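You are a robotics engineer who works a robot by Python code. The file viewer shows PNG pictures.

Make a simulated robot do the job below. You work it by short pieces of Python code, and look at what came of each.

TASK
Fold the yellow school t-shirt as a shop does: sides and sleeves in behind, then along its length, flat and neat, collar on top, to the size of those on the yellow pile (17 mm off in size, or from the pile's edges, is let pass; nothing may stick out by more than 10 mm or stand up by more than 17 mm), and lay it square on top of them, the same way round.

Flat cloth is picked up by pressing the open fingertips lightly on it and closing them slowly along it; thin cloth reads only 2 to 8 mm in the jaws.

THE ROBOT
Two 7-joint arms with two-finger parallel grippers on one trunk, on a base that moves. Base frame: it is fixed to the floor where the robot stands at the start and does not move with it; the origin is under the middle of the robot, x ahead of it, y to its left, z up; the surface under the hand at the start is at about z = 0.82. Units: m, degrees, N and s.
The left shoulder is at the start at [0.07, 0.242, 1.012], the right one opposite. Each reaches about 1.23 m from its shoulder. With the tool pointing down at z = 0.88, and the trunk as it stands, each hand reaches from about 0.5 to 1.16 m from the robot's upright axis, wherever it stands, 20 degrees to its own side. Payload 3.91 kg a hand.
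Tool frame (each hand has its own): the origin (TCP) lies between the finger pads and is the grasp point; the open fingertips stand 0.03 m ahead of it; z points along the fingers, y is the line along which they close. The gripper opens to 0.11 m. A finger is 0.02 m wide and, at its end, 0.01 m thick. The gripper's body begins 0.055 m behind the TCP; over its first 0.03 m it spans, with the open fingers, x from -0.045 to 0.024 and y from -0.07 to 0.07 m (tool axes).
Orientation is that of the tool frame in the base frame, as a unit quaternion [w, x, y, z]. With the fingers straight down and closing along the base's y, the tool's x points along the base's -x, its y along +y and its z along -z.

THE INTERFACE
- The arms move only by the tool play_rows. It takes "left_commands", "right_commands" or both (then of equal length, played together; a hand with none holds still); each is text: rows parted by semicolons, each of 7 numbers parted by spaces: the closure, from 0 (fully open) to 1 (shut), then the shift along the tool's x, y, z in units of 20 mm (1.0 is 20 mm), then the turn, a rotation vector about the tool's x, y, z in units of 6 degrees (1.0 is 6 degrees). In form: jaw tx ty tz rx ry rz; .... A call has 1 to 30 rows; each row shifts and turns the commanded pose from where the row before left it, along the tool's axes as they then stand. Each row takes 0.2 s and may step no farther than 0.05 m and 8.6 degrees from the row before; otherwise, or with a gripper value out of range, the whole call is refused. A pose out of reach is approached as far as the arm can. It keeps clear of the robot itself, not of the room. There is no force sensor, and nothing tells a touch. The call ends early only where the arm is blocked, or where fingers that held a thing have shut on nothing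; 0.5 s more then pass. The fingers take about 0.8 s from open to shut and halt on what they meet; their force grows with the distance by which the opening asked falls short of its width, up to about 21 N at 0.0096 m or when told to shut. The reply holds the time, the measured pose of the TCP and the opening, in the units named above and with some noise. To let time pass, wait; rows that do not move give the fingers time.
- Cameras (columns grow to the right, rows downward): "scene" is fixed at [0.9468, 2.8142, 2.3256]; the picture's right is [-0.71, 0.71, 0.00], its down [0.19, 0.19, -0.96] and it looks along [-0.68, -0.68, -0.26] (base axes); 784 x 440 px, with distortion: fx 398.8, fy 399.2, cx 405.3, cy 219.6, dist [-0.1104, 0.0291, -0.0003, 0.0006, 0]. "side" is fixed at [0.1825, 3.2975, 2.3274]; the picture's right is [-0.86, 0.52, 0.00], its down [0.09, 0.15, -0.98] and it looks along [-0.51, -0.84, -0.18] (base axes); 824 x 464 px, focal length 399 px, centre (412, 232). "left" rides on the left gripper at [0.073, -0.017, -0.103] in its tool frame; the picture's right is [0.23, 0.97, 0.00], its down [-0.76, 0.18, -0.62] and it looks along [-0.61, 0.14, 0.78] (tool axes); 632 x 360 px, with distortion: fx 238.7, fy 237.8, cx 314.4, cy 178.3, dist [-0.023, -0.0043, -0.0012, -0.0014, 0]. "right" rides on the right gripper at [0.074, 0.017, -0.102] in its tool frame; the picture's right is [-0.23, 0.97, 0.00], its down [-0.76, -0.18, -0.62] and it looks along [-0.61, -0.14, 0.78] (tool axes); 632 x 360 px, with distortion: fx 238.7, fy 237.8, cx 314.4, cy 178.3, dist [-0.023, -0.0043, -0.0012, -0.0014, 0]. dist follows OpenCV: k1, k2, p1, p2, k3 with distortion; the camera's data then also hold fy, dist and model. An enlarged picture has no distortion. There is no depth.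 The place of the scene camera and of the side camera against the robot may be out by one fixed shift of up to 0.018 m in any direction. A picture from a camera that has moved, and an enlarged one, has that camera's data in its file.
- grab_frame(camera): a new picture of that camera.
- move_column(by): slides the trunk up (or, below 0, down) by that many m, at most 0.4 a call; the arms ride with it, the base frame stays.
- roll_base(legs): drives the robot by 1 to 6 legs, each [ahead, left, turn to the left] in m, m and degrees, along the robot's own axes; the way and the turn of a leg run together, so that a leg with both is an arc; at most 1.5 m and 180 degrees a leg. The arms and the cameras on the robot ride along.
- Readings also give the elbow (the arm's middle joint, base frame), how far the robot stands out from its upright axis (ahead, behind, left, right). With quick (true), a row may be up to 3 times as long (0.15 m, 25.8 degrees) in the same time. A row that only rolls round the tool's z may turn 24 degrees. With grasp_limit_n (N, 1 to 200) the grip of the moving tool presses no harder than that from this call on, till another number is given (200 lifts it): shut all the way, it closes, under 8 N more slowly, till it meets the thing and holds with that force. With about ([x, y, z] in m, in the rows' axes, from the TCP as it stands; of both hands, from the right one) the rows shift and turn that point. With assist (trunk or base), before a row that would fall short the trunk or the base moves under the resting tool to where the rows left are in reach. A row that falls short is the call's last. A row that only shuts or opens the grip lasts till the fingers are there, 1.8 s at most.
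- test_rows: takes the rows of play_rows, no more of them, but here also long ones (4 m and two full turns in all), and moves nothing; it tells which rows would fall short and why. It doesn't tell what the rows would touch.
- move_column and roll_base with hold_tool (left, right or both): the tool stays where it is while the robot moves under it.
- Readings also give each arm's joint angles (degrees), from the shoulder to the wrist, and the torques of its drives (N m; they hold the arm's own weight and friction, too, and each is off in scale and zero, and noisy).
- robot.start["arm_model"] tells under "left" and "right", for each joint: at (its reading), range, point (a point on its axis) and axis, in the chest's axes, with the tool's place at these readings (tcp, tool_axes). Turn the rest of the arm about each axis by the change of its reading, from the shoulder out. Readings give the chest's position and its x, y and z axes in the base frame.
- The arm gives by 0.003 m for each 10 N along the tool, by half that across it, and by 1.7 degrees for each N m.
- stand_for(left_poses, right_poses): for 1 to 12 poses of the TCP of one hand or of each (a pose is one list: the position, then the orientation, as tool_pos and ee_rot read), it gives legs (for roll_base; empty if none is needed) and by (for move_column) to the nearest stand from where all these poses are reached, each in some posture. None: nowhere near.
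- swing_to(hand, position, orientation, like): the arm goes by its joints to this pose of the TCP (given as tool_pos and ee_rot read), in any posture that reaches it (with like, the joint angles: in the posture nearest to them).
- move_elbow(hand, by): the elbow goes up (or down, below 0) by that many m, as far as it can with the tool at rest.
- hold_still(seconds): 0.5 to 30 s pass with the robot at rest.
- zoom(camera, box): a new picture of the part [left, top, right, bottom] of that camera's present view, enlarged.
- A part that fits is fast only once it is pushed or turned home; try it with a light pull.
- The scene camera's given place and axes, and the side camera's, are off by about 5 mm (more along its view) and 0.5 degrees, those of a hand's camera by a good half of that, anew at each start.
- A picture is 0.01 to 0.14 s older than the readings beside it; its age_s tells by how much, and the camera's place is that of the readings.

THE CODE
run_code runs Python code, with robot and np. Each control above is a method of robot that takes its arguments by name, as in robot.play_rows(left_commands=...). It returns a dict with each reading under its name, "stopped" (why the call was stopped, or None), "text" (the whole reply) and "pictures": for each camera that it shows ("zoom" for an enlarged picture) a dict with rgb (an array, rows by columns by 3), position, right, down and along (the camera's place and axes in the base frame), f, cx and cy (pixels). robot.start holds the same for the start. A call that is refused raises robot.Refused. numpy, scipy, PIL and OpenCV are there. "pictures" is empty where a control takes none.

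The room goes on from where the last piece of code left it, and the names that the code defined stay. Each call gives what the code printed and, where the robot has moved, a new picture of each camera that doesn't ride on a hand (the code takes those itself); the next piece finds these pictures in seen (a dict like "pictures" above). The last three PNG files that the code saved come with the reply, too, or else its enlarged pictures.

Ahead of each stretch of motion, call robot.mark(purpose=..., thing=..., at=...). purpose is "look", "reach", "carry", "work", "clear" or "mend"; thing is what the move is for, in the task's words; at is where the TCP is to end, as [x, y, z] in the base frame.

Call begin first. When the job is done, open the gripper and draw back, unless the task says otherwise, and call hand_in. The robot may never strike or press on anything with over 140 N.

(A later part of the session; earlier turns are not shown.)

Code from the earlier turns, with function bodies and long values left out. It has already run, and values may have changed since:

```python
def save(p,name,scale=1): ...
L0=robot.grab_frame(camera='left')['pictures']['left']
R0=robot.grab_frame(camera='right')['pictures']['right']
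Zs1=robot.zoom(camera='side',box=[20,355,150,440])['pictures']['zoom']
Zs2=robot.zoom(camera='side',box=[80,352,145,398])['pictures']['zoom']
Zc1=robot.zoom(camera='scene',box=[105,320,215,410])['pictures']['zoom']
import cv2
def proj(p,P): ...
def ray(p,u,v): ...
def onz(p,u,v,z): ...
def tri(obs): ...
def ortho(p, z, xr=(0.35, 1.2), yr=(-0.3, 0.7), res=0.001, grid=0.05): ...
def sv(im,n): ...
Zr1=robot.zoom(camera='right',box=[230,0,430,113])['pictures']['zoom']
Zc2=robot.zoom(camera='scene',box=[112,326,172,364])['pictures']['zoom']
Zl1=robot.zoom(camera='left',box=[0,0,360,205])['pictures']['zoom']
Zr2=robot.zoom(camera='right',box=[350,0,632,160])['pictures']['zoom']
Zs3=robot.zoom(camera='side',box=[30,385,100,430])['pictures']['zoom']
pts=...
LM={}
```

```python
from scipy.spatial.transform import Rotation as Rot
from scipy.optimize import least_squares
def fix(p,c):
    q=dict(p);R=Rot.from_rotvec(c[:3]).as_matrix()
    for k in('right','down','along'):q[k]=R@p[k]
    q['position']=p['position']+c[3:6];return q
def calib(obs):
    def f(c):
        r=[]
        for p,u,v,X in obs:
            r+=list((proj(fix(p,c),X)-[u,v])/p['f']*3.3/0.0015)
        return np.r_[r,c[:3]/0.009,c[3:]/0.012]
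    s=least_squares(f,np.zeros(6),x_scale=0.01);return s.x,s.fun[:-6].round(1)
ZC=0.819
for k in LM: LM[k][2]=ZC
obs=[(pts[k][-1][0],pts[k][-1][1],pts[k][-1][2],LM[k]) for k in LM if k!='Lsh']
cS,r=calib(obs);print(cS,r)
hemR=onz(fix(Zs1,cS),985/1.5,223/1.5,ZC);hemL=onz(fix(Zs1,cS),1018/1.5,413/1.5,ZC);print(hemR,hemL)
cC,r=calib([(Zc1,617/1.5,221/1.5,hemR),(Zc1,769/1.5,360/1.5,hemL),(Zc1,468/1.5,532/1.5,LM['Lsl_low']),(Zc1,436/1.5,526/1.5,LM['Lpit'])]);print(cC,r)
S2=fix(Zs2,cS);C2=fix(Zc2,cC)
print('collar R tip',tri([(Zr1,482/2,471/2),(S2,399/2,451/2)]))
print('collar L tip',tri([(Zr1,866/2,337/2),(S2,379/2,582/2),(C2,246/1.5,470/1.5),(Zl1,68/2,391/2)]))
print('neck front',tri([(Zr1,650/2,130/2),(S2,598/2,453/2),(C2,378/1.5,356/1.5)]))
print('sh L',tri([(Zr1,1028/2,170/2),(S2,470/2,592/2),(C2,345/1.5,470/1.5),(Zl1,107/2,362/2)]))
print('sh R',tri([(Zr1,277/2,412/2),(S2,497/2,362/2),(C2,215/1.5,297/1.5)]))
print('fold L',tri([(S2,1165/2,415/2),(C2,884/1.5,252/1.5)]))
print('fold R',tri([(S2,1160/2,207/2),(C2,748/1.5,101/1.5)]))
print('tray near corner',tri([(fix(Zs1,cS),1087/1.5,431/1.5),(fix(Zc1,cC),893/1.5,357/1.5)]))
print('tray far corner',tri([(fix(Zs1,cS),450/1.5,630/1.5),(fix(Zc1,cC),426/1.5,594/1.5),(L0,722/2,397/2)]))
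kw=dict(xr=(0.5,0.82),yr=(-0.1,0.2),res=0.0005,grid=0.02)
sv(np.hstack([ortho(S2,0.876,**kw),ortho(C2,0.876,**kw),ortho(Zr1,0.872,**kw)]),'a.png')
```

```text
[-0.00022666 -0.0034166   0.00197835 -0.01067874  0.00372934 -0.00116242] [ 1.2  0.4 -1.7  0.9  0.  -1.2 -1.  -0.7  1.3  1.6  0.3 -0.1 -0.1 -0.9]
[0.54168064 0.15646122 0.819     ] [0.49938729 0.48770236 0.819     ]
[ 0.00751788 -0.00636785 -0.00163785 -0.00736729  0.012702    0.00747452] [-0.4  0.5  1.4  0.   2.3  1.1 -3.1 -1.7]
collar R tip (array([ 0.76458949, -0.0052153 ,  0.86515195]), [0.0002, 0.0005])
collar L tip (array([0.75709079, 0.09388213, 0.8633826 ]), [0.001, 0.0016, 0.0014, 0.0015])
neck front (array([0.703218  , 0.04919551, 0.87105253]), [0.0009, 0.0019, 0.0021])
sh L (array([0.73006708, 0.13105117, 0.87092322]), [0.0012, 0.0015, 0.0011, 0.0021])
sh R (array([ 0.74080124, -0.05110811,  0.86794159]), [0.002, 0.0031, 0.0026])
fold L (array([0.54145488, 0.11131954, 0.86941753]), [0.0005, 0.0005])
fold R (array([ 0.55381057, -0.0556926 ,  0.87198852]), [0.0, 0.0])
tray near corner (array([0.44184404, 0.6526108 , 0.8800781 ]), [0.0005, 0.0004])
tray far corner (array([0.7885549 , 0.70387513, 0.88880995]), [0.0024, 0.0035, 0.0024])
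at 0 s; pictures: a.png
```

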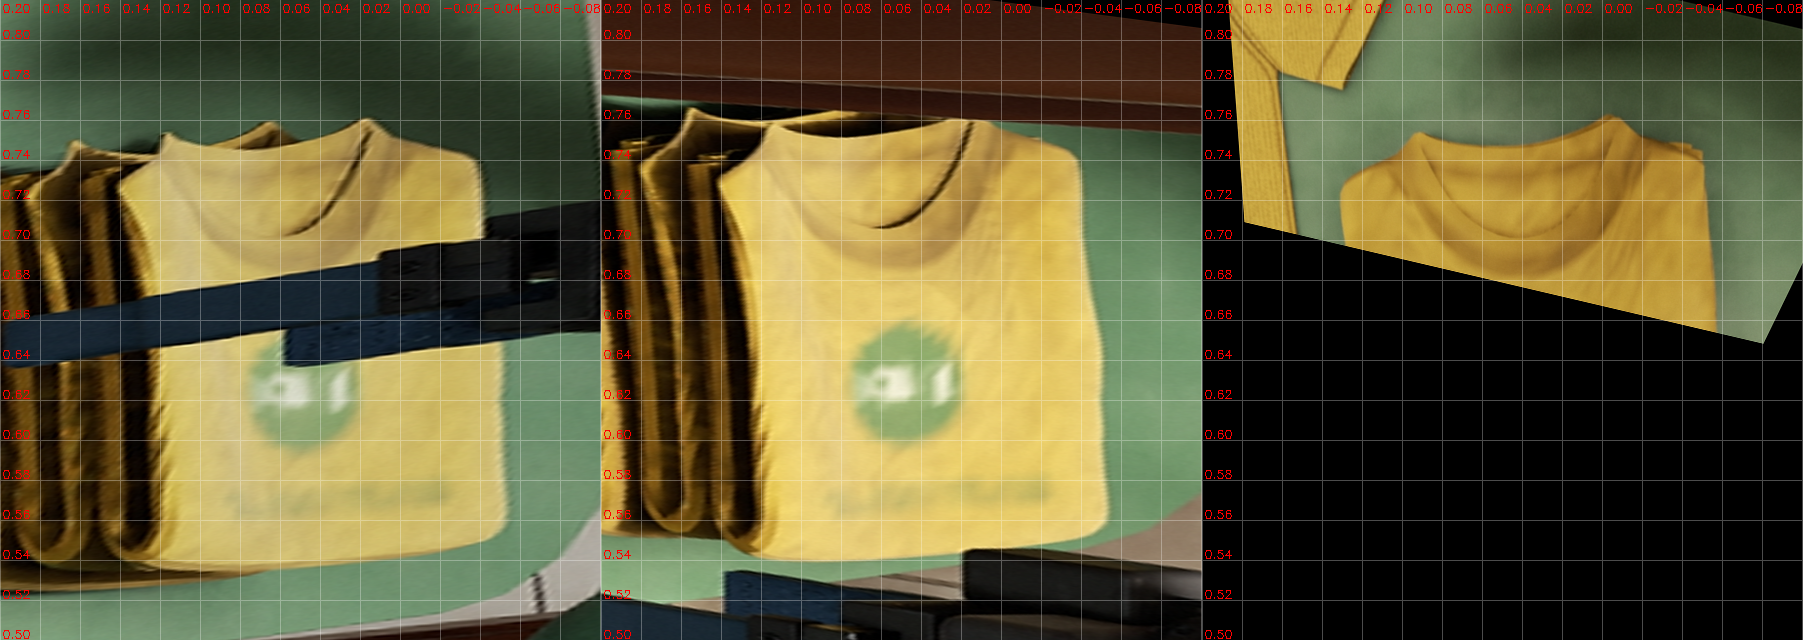

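```python
from scipy.spatial.transform import Slerp
def q2R(q): return Rot.from_quat([q[1],q[2],q[3],q[0]])
def R2q(R): q=R.as_quat();return [float(q[3]),float(q[0]),float(q[1]),float(q[2])]
RD=Rot.from_matrix(np.diag([-1.,1,-1]))
def Rz(a): return Rot.from_rotvec([0,0,np.radians(a)])
def Rax(ax,a): ax=np.asarray(ax,float);return Rot.from_rotvec(ax/np.linalg.norm(ax)*np.radians(a))
CMD={h:[np.array(robot.start[h+'_tool_pos'],float),q2R(robot.start[h+'_ee_rot']),0.11] for h in('left','right')}
LAST=robot.start
def rows(h,seq,start=None):
    p,R,_=start or CMD[h];out=[]
    for P,Q,w in seq:
        t=R.inv().apply(P-p)/0.02;r=np.degrees((R.inv()*Q).as_rotvec())/6
        out.append('%.4f '%np.clip(1-w/0.11,0,1)+' '.join('%.4f'%x for x in np.r_[t,r]));p,R=P,Q
    return out
def report(r):
    for h in('left','right'):
        p=np.array(r[h+'_tool_pos']);dR=(q2R(r[h+'_ee_rot'])*CMD[h][1].inv()).as_rotvec()
        print(h,p.round(4),'err mm',((p-CMD[h][0])*1000).round(1),'deg',np.degrees(dR).round(1),'w',r[h+'_grip_width'],'elb',r[h+'_elbow'])
    print('t',r['time'],'stopped',r['stopped'])
def play(left=None,right=None,quiet=False,**kw):
    global LAST
    S={h:s for h,s in(('left',left),('right',right)) if s is not None}
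    n=max(len(s) for s in S.values())
    for h in S:S[h]=list(S[h])+[S[h][-1]]*(n-len(S[h]))
    for i in range(0,n,30):
        a={h+'_commands':'; '.join(rows(h,s[i:i+30])) for h,s in S.items()}
        r=robot.play_rows(**a,**kw);LAST=r
        for h,s in S.items():CMD[h]=list(s[i:i+30][-1])
        if r['stopped']:
            print('STOPPED',r['text']);break
    if not quiet:report(r)
    return r
def test(left=None,right=None):
    S={h:s for h,s in(('left',left),('right',right)) if s is not None}
    n=max(len(s) for s in S.values())
    for h in S:S[h]=list(S[h])+[S[h][-1]]*(n-len(S[h]))
    return robot.test_rows(**{h+'_commands':'; '.join(rows(h,s)) for h,s in S.items()})
def ease(n,k=0.8):
    t=np.arange(1,n+1)/n;return (1-k)*t+k*(0.5-0.5*np.cos(np.pi*t))
def bez(ps,t):
    ps=[np.asarray(p,float) for p in ps]
    while len(ps)>1:ps=[a+(b-a)*t for a,b in zip(ps,ps[1:])]
    return ps[0]
def path(a,b,n,via=(),k=0.8,wspan=(0,1)):
    sl=Slerp([0,1],Rot.concatenate([a[1],b[1]]))
    return [(bez([a[0],*via,b[0]],t),sl(min(t,1)),a[2]+(b[2]-a[2])*np.clip((t-wspan[0])/(wspan[1]-wspan[0]),0,1)) for t in ease(n,k)]
def steps(a,seq):
    s=[a]+list(seq)
    return round(max(np.linalg.norm(y[0]-x[0]) for x,y in zip(s,s[1:])),4),round(max(np.degrees((x[1].inv()*y[1]).magnitude()) for x,y in zip(s,s[1:])),2)
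ANG=7.2;O=np.array([0.5205,0.3185,0]);ZT=0.815
def frame():
    global U,V
    U=Rz(ANG).apply([1,0,0]);V=Rz(ANG).apply([0,1,0])
frame();EZ=np.array([0,0,1.])
def W(s,t,z): return O+s*U+t*V+z*EZ
def ST(P): d=np.asarray(P,float)[:2]-O[:2];return np.array([d@U[:2],d@V[:2]])
def tip(P,R,w): return (np.asarray(P)-R.apply([0,0,0.03]),R,w)   # pose from the fingertips' place
for k,v in LM.items():print(k,ST(v).round(4))
hovL=tip(W(0.02,-0.143,ZT+0.11),Rz(ANG)*RD,0.036)
hovR=tip(W(0.312,-0.223,ZT+0.11),Rz(ANG-32)*RD,0.036)
sL=path(CMD['left'],hovL,16,via=[[0.56,0.25,1.10]]);sR=path(CMD['right'],hovR,16,via=[[0.84,0.11,1.10]])
print(steps(CMD['left'],sL),steps(CMD['right'],sR))
dn=lambda p,d:(p[0]-d*EZ,p[1],p[2])
endL=tip(W(0.02,-0.05,ZT+0.01),Rax(U,-35)*Rz(ANG)*RD,0);endR=tip(W(0.322,0.03,ZT+0.01),Rax(U,-35)*Rz(ANG+32)*RD,0)
print(endL[1].apply([0,0,1]))
print(test(sL+[dn(hovL,.11),endL],sR+[dn(hovR,.11),endR])['text'])
```

```text
Rsl_low [ 0.2468 -0.2069]
Rsl_up [ 0.3367 -0.2641]
Rpit [ 0.262  -0.1704]
Lpit [0.2607 0.1676]
Lsl_low [0.2455 0.2044]
Lsh [0.4037 0.1387]
colR [ 0.4507 -0.0542]
colL [0.451  0.0531]
(np.float64(0.0411), np.float64(0.65)) (np.float64(0.0238), np.float64(2.25))
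[ 0.07188819 -0.56905361 -0.81915204]
right hand would fall short: row 18 (row 18: joint 2 at its end (1 is at the shoulder); short by 0.075 m and 20.0 degrees; no clear posture reaches the last pose from here; it does with the base 0.071 m ahead and 0.071 to the left; it does with the tool turned by [18.0, -19.0, 15.0] degrees about the base axes; with assist the robot looks for a place from which the rows are in reach)
at 0 s; pictures: scene, side
```

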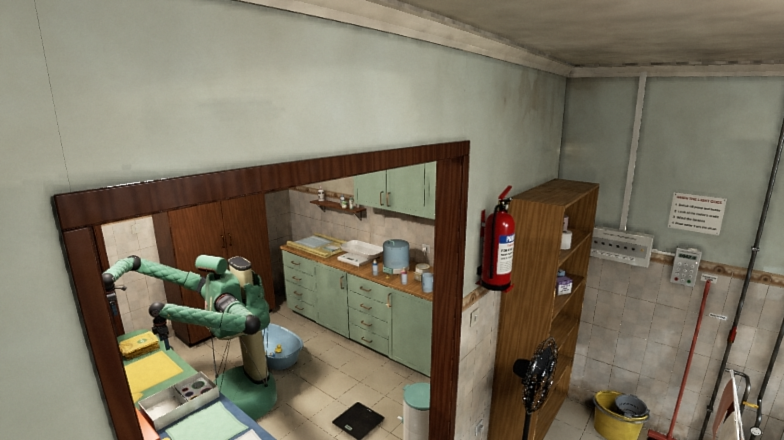

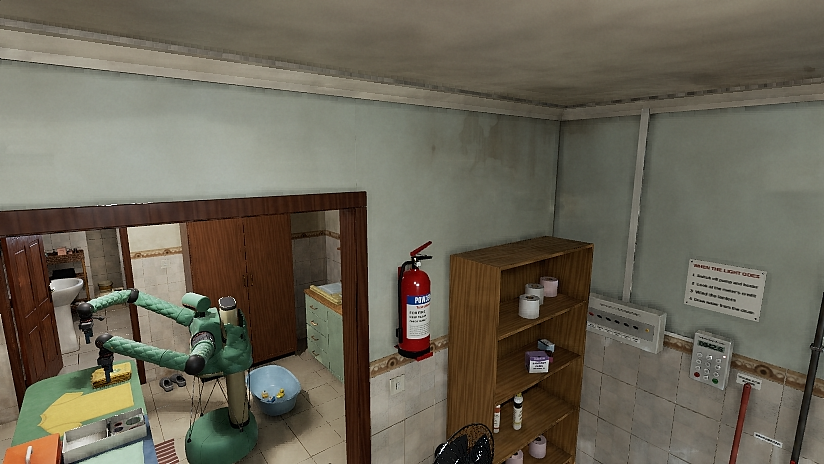

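```python
AM=robot.start['arm_model']
def fk(h,q):
    m=AM[h];R=np.eye(3);t=np.zeros(3);P=[];A=[]
    for i in range(7):
        p=np.array(m['point'][i]);a=np.array(m['axis'][i]);a=a/np.linalg.norm(a)
        P.append(R@p+t);A.append(R@a)
        Ri=cv2.Rodrigues(a*np.radians(q[i]-m['at'][i]))[0]
        t=t+R@(p-Ri@p);R=R@Ri
    return R@np.array(m['tcp'])+t,R@np.array(m['tool_axes']).T,np.array(P),np.array(A)
def chest(x=0,y=0,hd=0,z=1.0116):
    return np.array([x,y,z])+Rz(hd).apply([0.01,0,0]),(Rz(hd)*Rax([0,1,0],0.9)).as_matrix()
def ik(h,P,R,ch,q0,it=60):
    c,Rc=ch;Pt=Rc.T@(P-c);Rt=Rc.T@R.as_matrix();lo,hi=np.array(AM[h]['range']).T;q=np.clip(np.array(q0,float),lo+2,hi-2)
    for _ in range(it):
        p,Rm,Ps,As=fk(h,q);e=np.r_[Pt-p,0.3*cv2.Rodrigues(Rt@Rm.T)[0].ravel()]
        if np.linalg.norm(e)<3e-4:break
        J=np.vstack([np.cross(As,p-Ps).T,0.3*As.T]);free=np.ones(7,bool)
        for _ in range(2):
            Jf=J*free;dq=np.degrees(Jf.T@np.linalg.solve(Jf@Jf.T+1e-4*np.eye(6),e))
            free&=~(((q<=lo+2.01)&(dq<0))|((q>=hi-2.01)&(dq>0)))
        dq*=min(1,20/np.abs(dq).max()) if np.abs(dq).max()>0 else 1
        q=np.clip(q+dq,lo+2,hi-2)
    return q,np.linalg.norm(e),(Rc@Ps.T).T+c
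for h in('left','right'):
    p,R,Ps,As=fk(h,AM[h]['at']);print(h,np.linalg.norm(np.diff(Ps,axis=0),axis=1).round(3),np.linalg.norm(p-Ps[5]))
    print(ik(h,CMD[h][0],CMD[h][1],chest(),AM[h]['at'])[:2])
Zf=robot.zoom(camera='side',box=[20,280,320,464])['pictures']['zoom']
Zg=robot.zoom(camera='scene',box=[100,270,360,440])['pictures']['zoom']
save(Zf,'a.png',1.5)
kw=dict(xr=(-0.8,1.4),yr=(-1.5,1.0),res=0.003,grid=0.2)
sv(np.hstack([ortho(fix(Zf,cS),0,**kw),ortho(fix(Zg,cC),0,**kw)]),'b.png')
sv(ortho(R0,0,**kw),'c.png')
```

```text
left [0.087 0.162 0.38  0.164 0.34  0.055] 0.189934883578557
(array([ 157.91570625,   76.63733159, -133.79361281,  107.90949267,
        109.67857149, -107.50422246,   28.69480625]), np.float64(0.0001756407014133289))
right [0.087 0.162 0.38  0.164 0.339 0.055] 0.1900313658320647
(array([ 120.57711312,   23.33799467,  -95.25424604,   89.33347502,
        -62.26664097,   97.31768126, -113.52947866]), np.float64(0.00013251580374966433))
at 0 s; pictures: a.png, b.png, c.png
```

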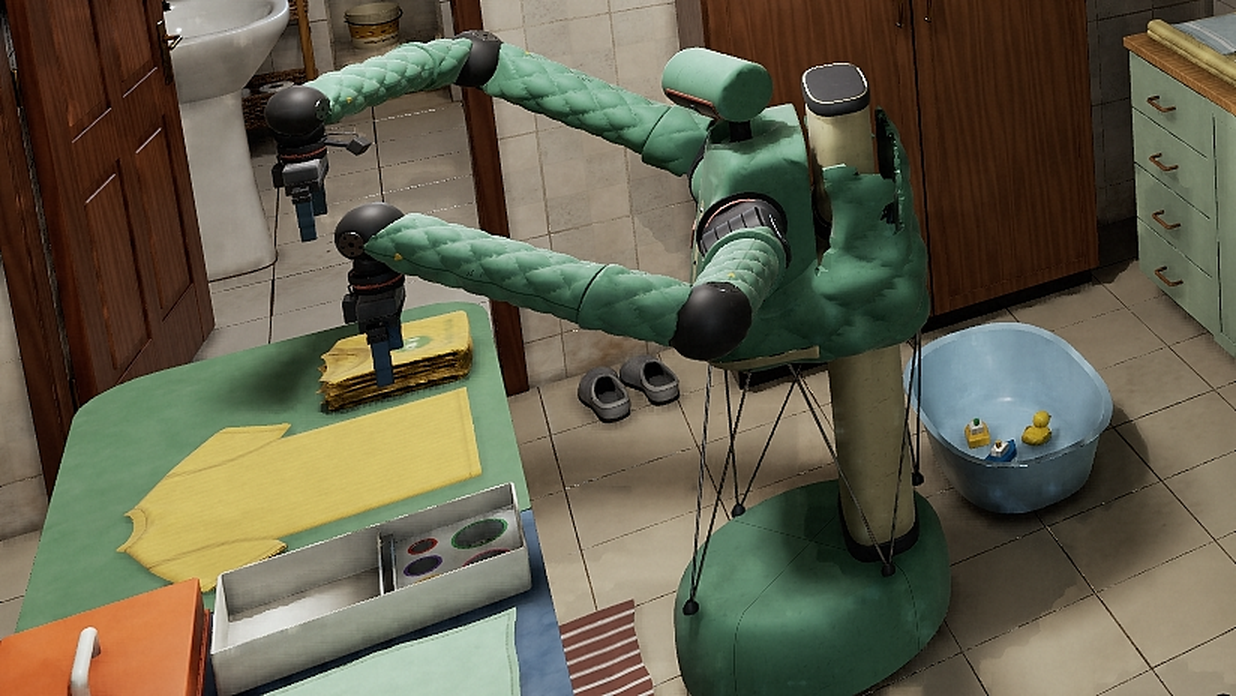

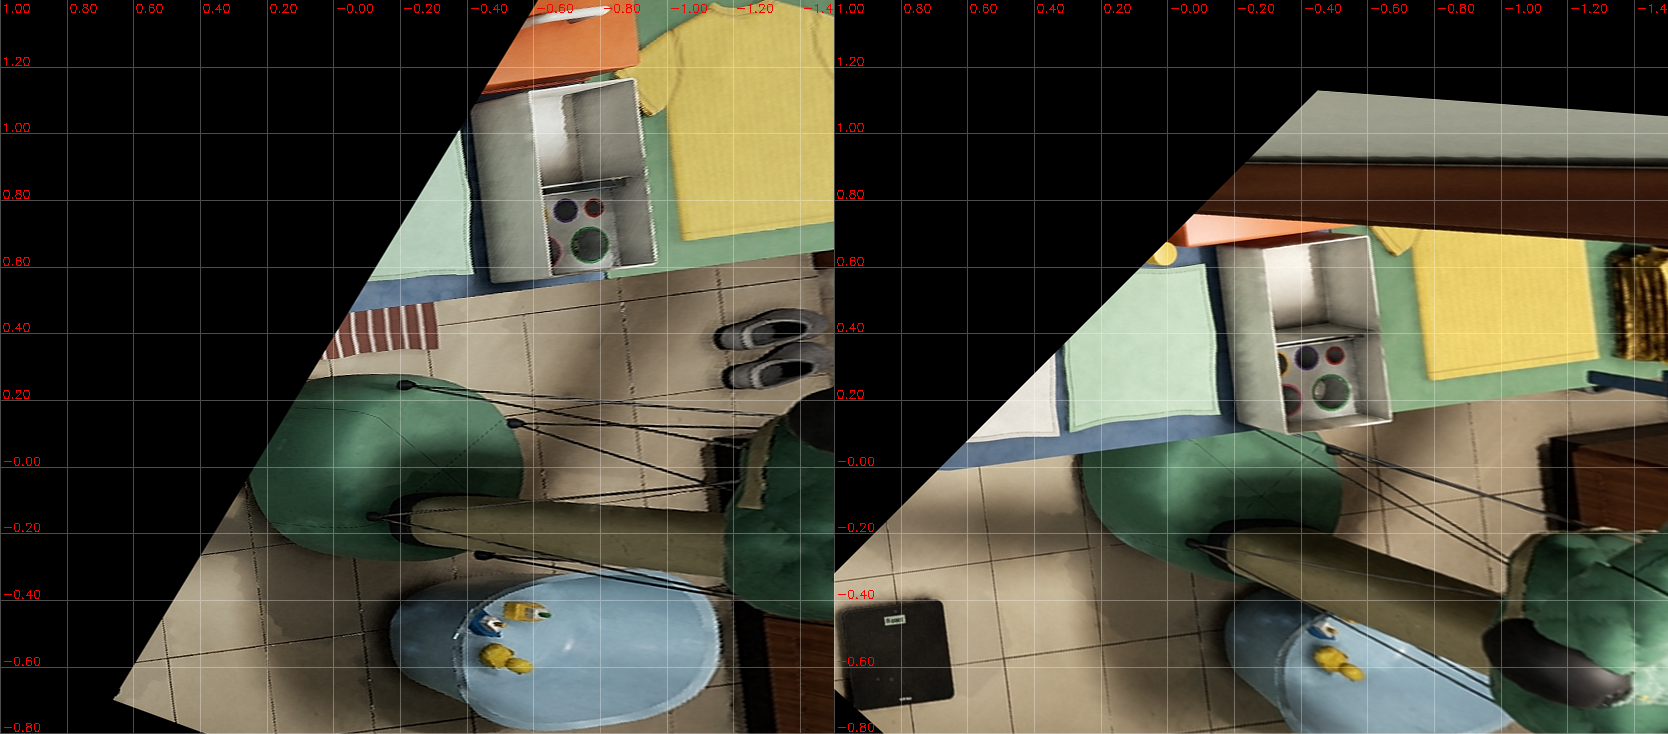

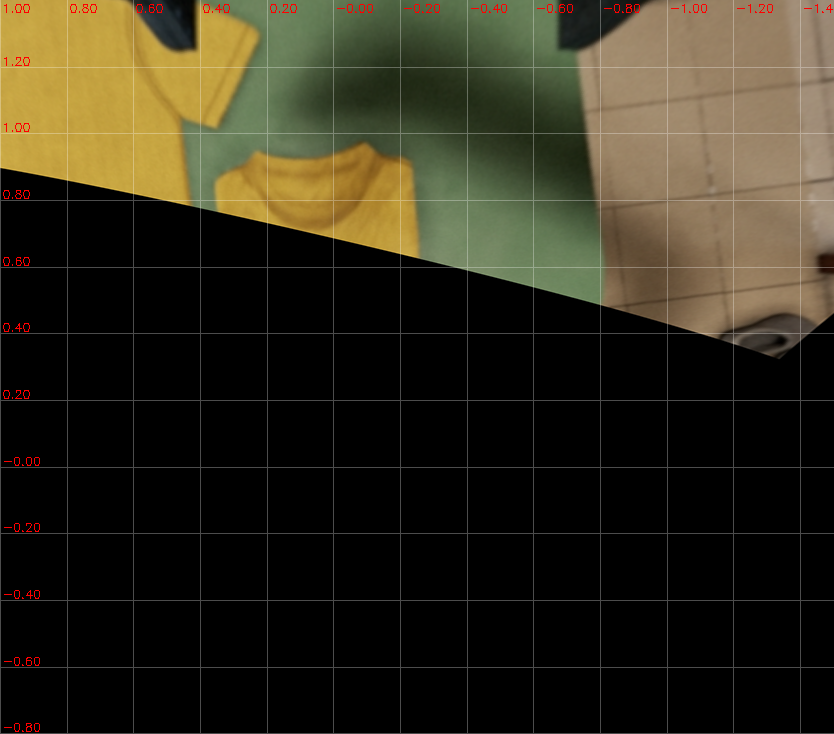

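```python
hovR=tip(W(0.02,-0.143,ZT+0.11),Rz(ANG)*RD,0.036)
hovL=tip(W(0.312,-0.223,ZT+0.11),Rz(ANG-32)*RD,0.036)
endR=tip(W(0.02,-0.05,ZT+0.01),Rax(U,-35)*Rz(ANG)*RD,0);endL=tip(W(0.322,0.03,ZT+0.01),Rax(U,-35)*Rz(ANG+32)*RD,0)
hovR2=tip(W(0.02,0.143,ZT+0.11),Rz(ANG)*RD,0.036)
hovL2=tip(W(0.312,0.223,ZT+0.11),Rz(ANG+32)*RD,0.036)
endR2=tip(W(0.02,0.05,ZT+0.01),Rax(U,35)*Rz(ANG)*RD,0);endL2=tip(W(0.322,-0.03,ZT+0.01),Rax(U,35)*Rz(ANG-32)*RD,0)
print(test([hovL,dn(hovL,.11),endL,hovL2,dn(hovL2,.11),endL2],[hovR,dn(hovR,.11),endR,hovR2,dn(hovR2,.11),endR2])['text'])
for ch in[(0,0,0,1.0116),(0,0,0,1.2),(0,0,20,1.0116),(0,0,25,1.2),(0,0.25,7,1.0116),(0,0.25,7,1.2)]:
    print(ch)
    for h,S in(('left',[hovL,dn(hovL,.11),endL,hovL2,dn(hovL2,.11),endL2]),('right',[hovR,dn(hovR,.11),endR,hovR2,dn(hovR2,.11),endR2])):
        q=AM[h]['at'];o=[]
        for s in S:
            q,e,Ps=ik(h,s[0],s[1],chest(*ch),q,200);o.append('%.3f/%d'%(e,q[1]))
        print('  ',h,o)
```

```text
every row is in reach
(0, 0, 0, 1.0116)
   left ['0.000/27', '0.000/26', '0.000/56', '0.000/55', '0.000/56', '0.000/26']
   right ['0.000/11', '0.000/9', '0.000/-16', '0.000/-18', '0.000/-20', '0.000/3']
(0, 0, 0, 1.2)
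   left ['0.000/26', '0.000/24', '0.000/55', '0.000/56', '0.000/54', '0.000/23']
   right ['0.000/8', '0.000/6', '0.000/-19', '0.000/-20', '0.000/-21', '0.000/3']
(0, 0, 20, 1.0116)
   left ['0.000/2', '0.000/1', '0.000/29', '0.000/27', '0.000/28', '0.000/0']
   right ['0.000/33', '0.000/32', '0.000/5', '0.000/2', '0.000/2', '0.000/25']
(0, 0, 25, 1.2)
   left ['0.000/-4', '0.000/-6', '0.000/20', '0.000/21', '0.000/19', '0.000/-8']
   right ['0.000/36', '0.000/34', '0.000/8', '0.000/7', '0.000/5', '0.000/29']
(0, 0.25, 7, 1.0116)
   left ['0.000/-2', '0.000/-2', '0.000/32', '0.000/31', '0.000/30', '0.000/-1']
   right ['0.000/48', '0.000/47', '0.000/18', '0.000/15', '0.000/14', '0.000/40']
(0, 0.25, 7, 1.2)
   left ['0.000/-3', '0.000/-5', '0.000/31', '0.000/30', '0.000/28', '0.000/-5']
   right ['0.000/46', '0.000/44', '0.000/15', '0.000/13', '0.000/12', '0.000/39']
at 0 s; pictures: scene, side
```

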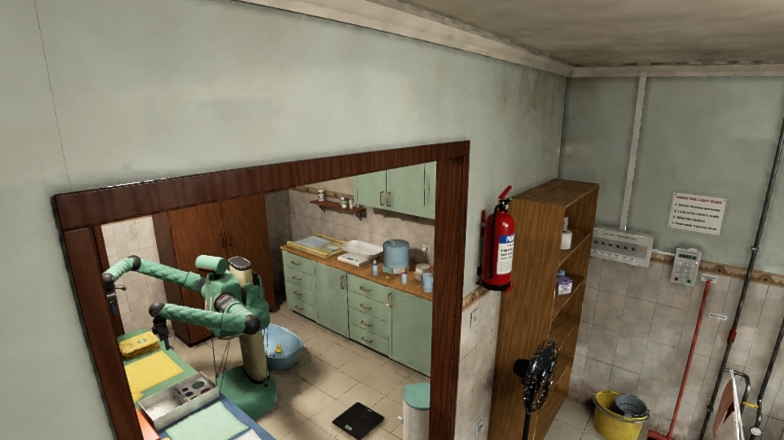

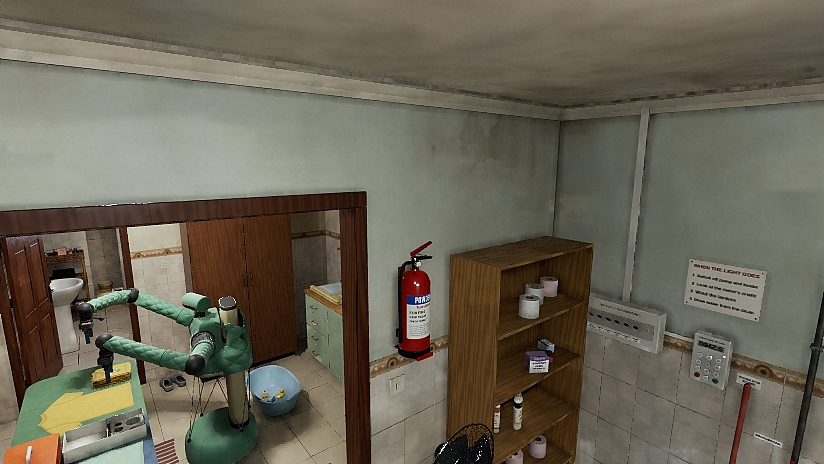

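```python
hovR=tip(W(0.02,-0.146,ZT+0.19),Rz(ANG)*RD,0.036)
hovL=tip(W(0.312,-0.223,ZT+0.13),Rz(ANG-32)*RD,0.036)
sL=path(CMD['left'],hovL,18,via=[[0.80,0.30,1.08]]);sR=path(CMD['right'],hovR,14,via=[[0.60,0.13,1.12]])
print(steps(CMD['left'],sL),steps(CMD['right'],sR))
robot.mark(purpose='reach',thing='yellow t-shirt, right sleeve and hem corner',at=list(W(0.312,-0.223,ZT+0.03)))
r=play(sL,sR)
def cam(c): return robot.grab_frame(camera=c)['pictures'][c]
def zoom(c,b):
    z=robot.zoom(camera=c,box=[int(x) for x in b])['pictures']['zoom']
    return fix(z,cS) if c=='side' else fix(z,cC) if c=='scene' else z
L1=cam('left');R1=cam('right')
save(L1,'a.png',2);save(R1,'b.png',2)
```

```text
(np.float64(0.0442), np.float64(2.0)) (np.float64(0.0296), np.float64(0.74))
left [0.8567 0.1359 0.9768] err mm [-1.3 -0.5  1.8] deg [ 0.1  0.3 -0.2] w 0.0363 elb [0.496, 0.489, 1.237]
right [0.5574 0.1748 1.0356] err mm [-1.2 -1.4  0.6] deg [ 0.1 -0.2  0.1] w 0.0374 elb [0.539, -0.326, 1.27]
t 5.0 stopped None
at 5 s; pictures: scene, side, a.png, b.png
```

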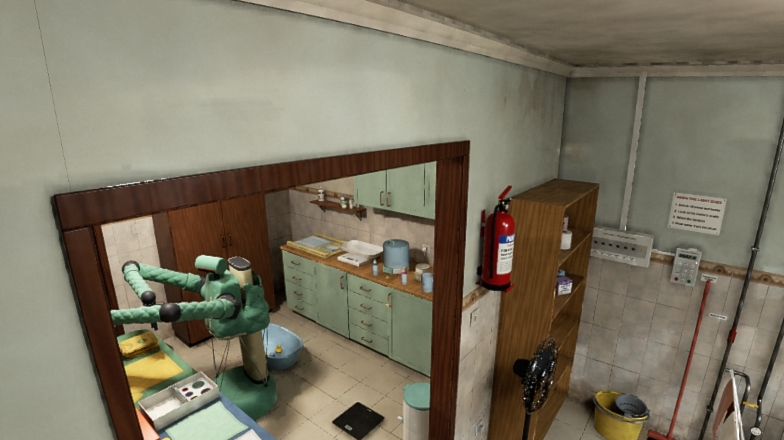

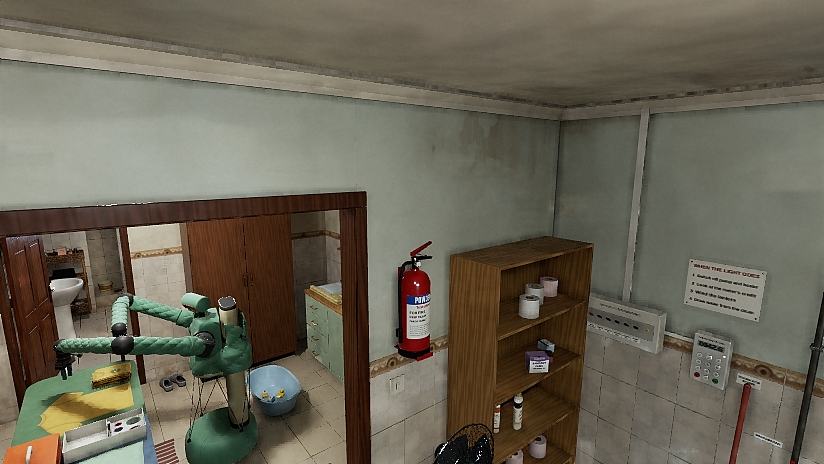

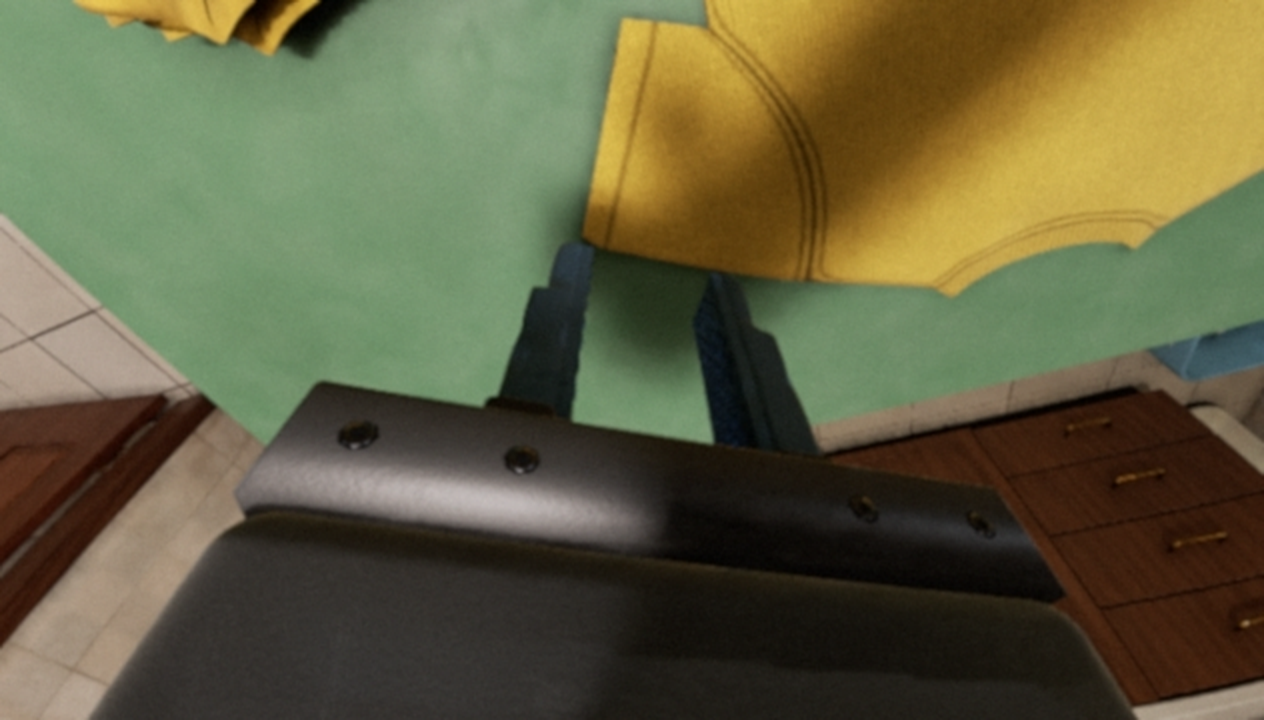

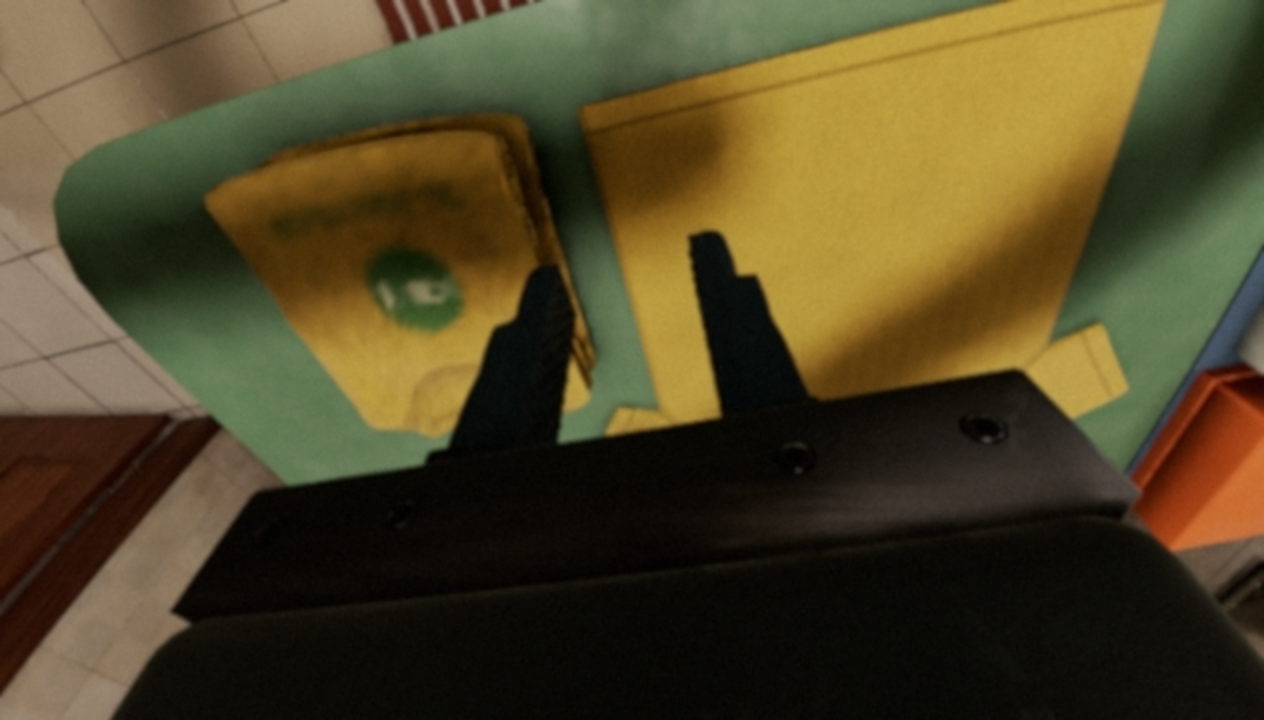

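```python
Zr3=zoom('right',[50,30,350,230]);Zl2=zoom('left',[230,0,600,170]);Zs4=zoom('side',[80,352,145,398]);Zc3=zoom('scene',[112,326,172,364])
save(Zr3,'a.png',2);save(Zl2,'b.png',2)
kw=dict(xr=(0.48,0.82),yr=(-0.1,0.2),res=0.0005,grid=0.02)
sv(np.hstack([ortho(Zr3,0.870,**kw),ortho(Zs4,0.870,**kw),ortho(Zc3,0.870,**kw)]),'c.png')
```

```text
at 5 s; pictures: a.png, b.png, c.png
```

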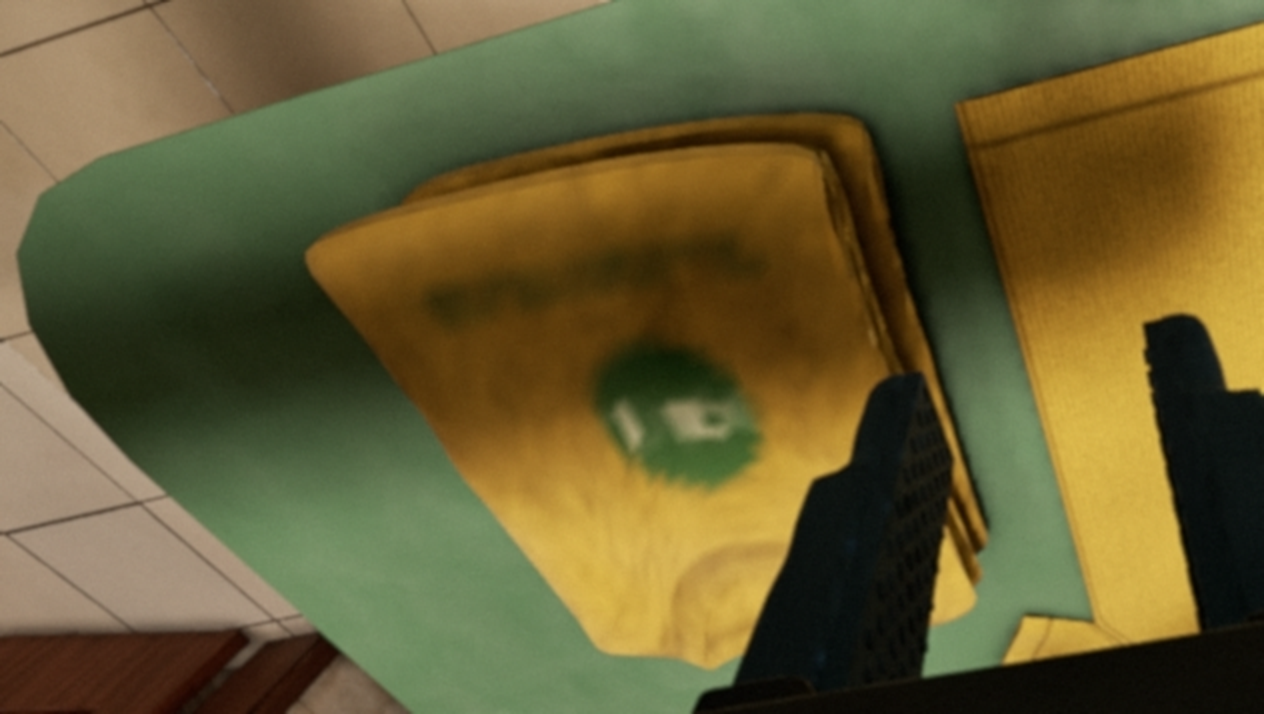

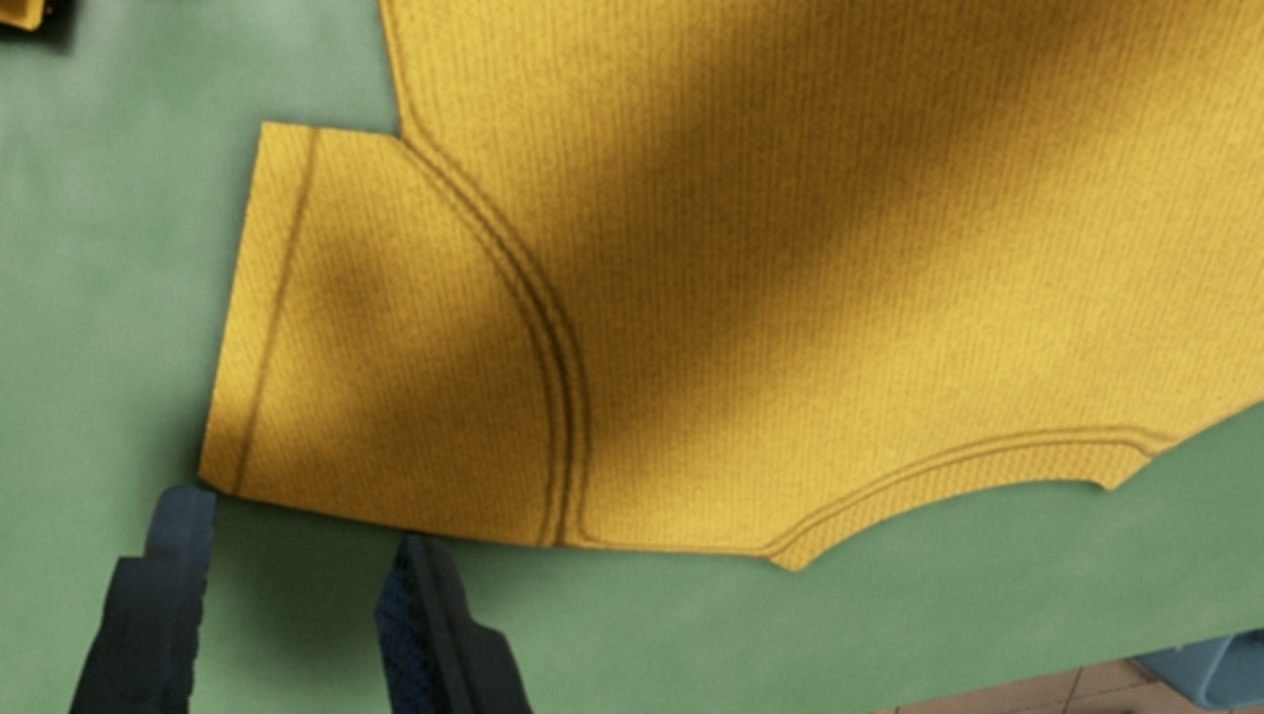

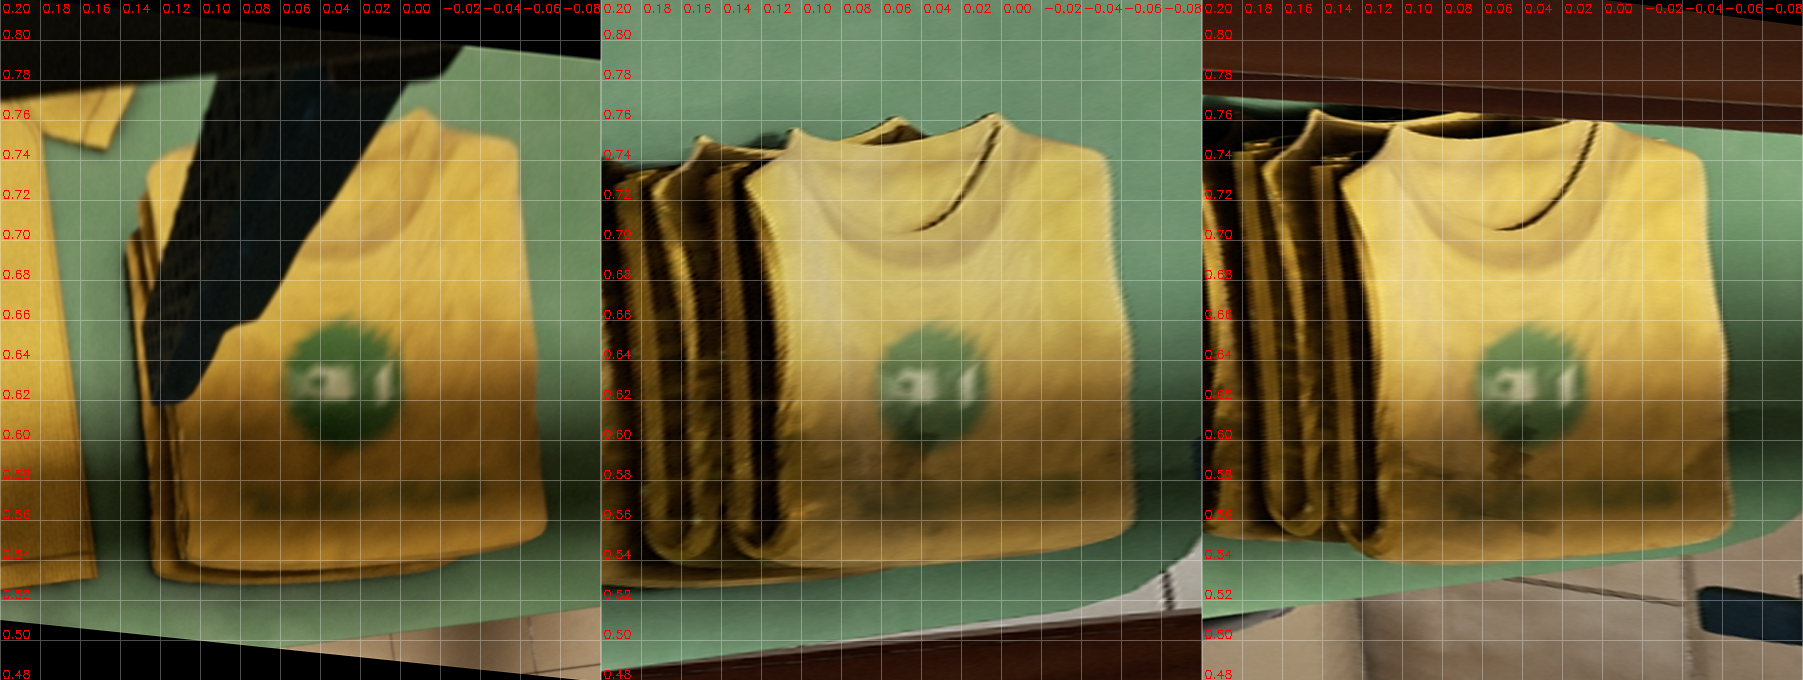

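```python
for k,o in {'Rsl_low':[(Zl2,262/2,123/2),(Zr3,1024/2,616/2),(Zr2,182/2,320/2)],'Rsl_up':[(Zl2,197/2,478/2),(Zr2,93/2,551/2),(Zl1,279/2,559/2)],
 'Rpit':[(Zl2,400/2,136/2),(Zr2,272/2,325/2),(Zl1,378/2,465/2),(Zr3,1094/2,623/2)],'colR':[(Zl2,796/2,571/2),(Zr2,540/2,613/2)],'colL':[(Zl2,1109/2,490/2),(Zr2,776/2,545/2)],
 'hemR':[(Zr3,955/2,103/2),(S2,1172/2,611/2)]}.items():
    X,e=tri(o);print(k,X.round(4),ST(X).round(4),e,[ST(onz(p,u,v,.819)).round(4) for p,u,v in o])
print('table edge',[ST(onz(Zr3,u/2,v/2,.815)).round(4) for u,v in[(600,2),(100,157)]])
print(LAST['text'])
```

```text
Rsl_low [0.7922 0.1434 0.822 ] [ 0.2476 -0.2078] [0.0029, 0.0024, 0.0025] [array([ 0.2495, -0.2056]), array([ 0.2512, -0.211 ]), array([ 0.2459, -0.2075])]
Rsl_up [0.8913 0.0987 0.8149] [ 0.3403 -0.2645] [0.0022, 0.0009, 0.0021] [array([ 0.341 , -0.2632]), array([ 0.3371, -0.2648]), array([ 0.3348, -0.2597])]
Rpit [0.8037 0.1816 0.8174] [ 0.2639 -0.1713] [0.002, 0.0019, 0.0028, 0.0039] [array([ 0.265 , -0.1699]), array([ 0.2613, -0.1715]), array([ 0.2602, -0.1664]), array([ 0.2654, -0.1745])]
colR [0.9432 0.2913 0.8657] [ 0.416  -0.0799] [0.0001, 0.0001] [array([ 0.4545, -0.0539]), array([ 0.4522, -0.0536])]
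colL [0.9699 0.4366 0.8099] [0.4606 0.0609] [0.0012, 0.0015] [array([0.4546, 0.0523]), array([0.4517, 0.0533])]
hemR [0.5422 0.1453 0.8132] [-0.0002 -0.1746] [0.0004, 0.0013] [array([-0.0016, -0.1737]), array([ 0.0012, -0.1629])]
table edge [array([-0.0572, -0.2814]), array([-0.0558, -0.4896])]
time: 5.0
left_tool_pos: [0.8567, 0.1359, 0.9768]
left_ee_rot: [-0.003, 0.216, 0.976, 0.0]
left_grip_width: 0.0363
left_joint angles: [120.0, 30.6, -117.0, 88.1, 115.8, -81.0, 24.5]
left_joint torques: [47.98, -3.25, 12.63, -8.36, 0.59, -0.21, -0.19]
left_elbow: [0.496, 0.489, 1.237]
right_tool_pos: [0.5574, 0.1748, 1.0356]
right_ee_rot: [0.002, -0.064, 0.998, 0.001]
right_grip_width: 0.0374
right_joint angles: [119.2, 12.7, -94.1, 108.6, -62.9, 83.5, -93.9]
right_joint torques: [41.4, 5.03, 15.65, -5.39, -0.01, -0.22, -0.01]
right_elbow: [0.539, -0.326, 1.27]
left joints allow a turn about the tool's z of: [200.0, -160.0]
right joints allow a turn about the tool's z of: [290.0, -80.0]
trunk travel left (down, up): [-0.457, 0.483]
robot x, y, heading: [-0.0003, 0.0018, 0.0]
stands out: [0.92, 0.27, 0.59, 0.39]
chest position: [0.0114, 0.0007, 1.0105]
chest axes: [[0.9999, -0.0001, -0.0113], [0.0001, 1.0, -0.0008], [0.0113, 0.0008, 0.9999]]
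at 5 s; pictures: none, as the robot has not moved
```

```python
gR=tip(W(0.018,-0.150,0.823),Rz(ANG)*RD,0.036)
gL=tip(W(0.3138,-0.2234,0.823),Rz(ANG-32)*RD,0.036)
r=play(path(CMD['left'],gL,10,k=1),path(CMD['right'],gR,10,k=1))
def tq(r=None):
    r=r or LAST;print(r['left_joint torques'],r['right_joint torques'])
tq()
L2=cam('left');R2=cam('right')
print(robot.grab_frame(camera='left').keys())
Zl=zoom('left',[230,60,430,200]);Zr=zoom('right',[220,60,420,200]);Zs=zoom('side',[50,365,150,420])
def side_by(ps,name,scale=1):
    ims=[np.asarray(p['rgb'] if isinstance(p,dict) else p).astype(np.uint8) for p in ps];H=max(i.shape[0] for i in ims)
    im=np.hstack([np.pad(i,((0,H-i.shape[0]),(0,4),(0,0))) for i in ims]);save({'rgb':im},name,scale)
side_by([Zl,Zr],'a.png',1.3);save(Zs,'b.png',1.5)
```

```text
left [0.8587 0.1354 0.8542] err mm [-1.1 -0.8  1.2] deg [-0.   0.4 -0.2] w 0.0363 elb [0.52, 0.489, 1.187]
right [0.5561 0.1706 0.8537] err mm [-1.1 -1.3  0.7] deg [-0.   0.2  0.1] w 0.0309 elb [0.58, -0.311, 1.184]
t 7.9 stopped None
[49.06, -4.16, 12.41, -5.77, 0.81, -0.11, -0.14] [42.13, 3.46, 16.28, -1.96, 0.16, -0.05, 0.24]
dict_keys(['stopped', 'text', 'taken', 'pictures'])
at 8 s; pictures: scene, side, a.png, b.png
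```

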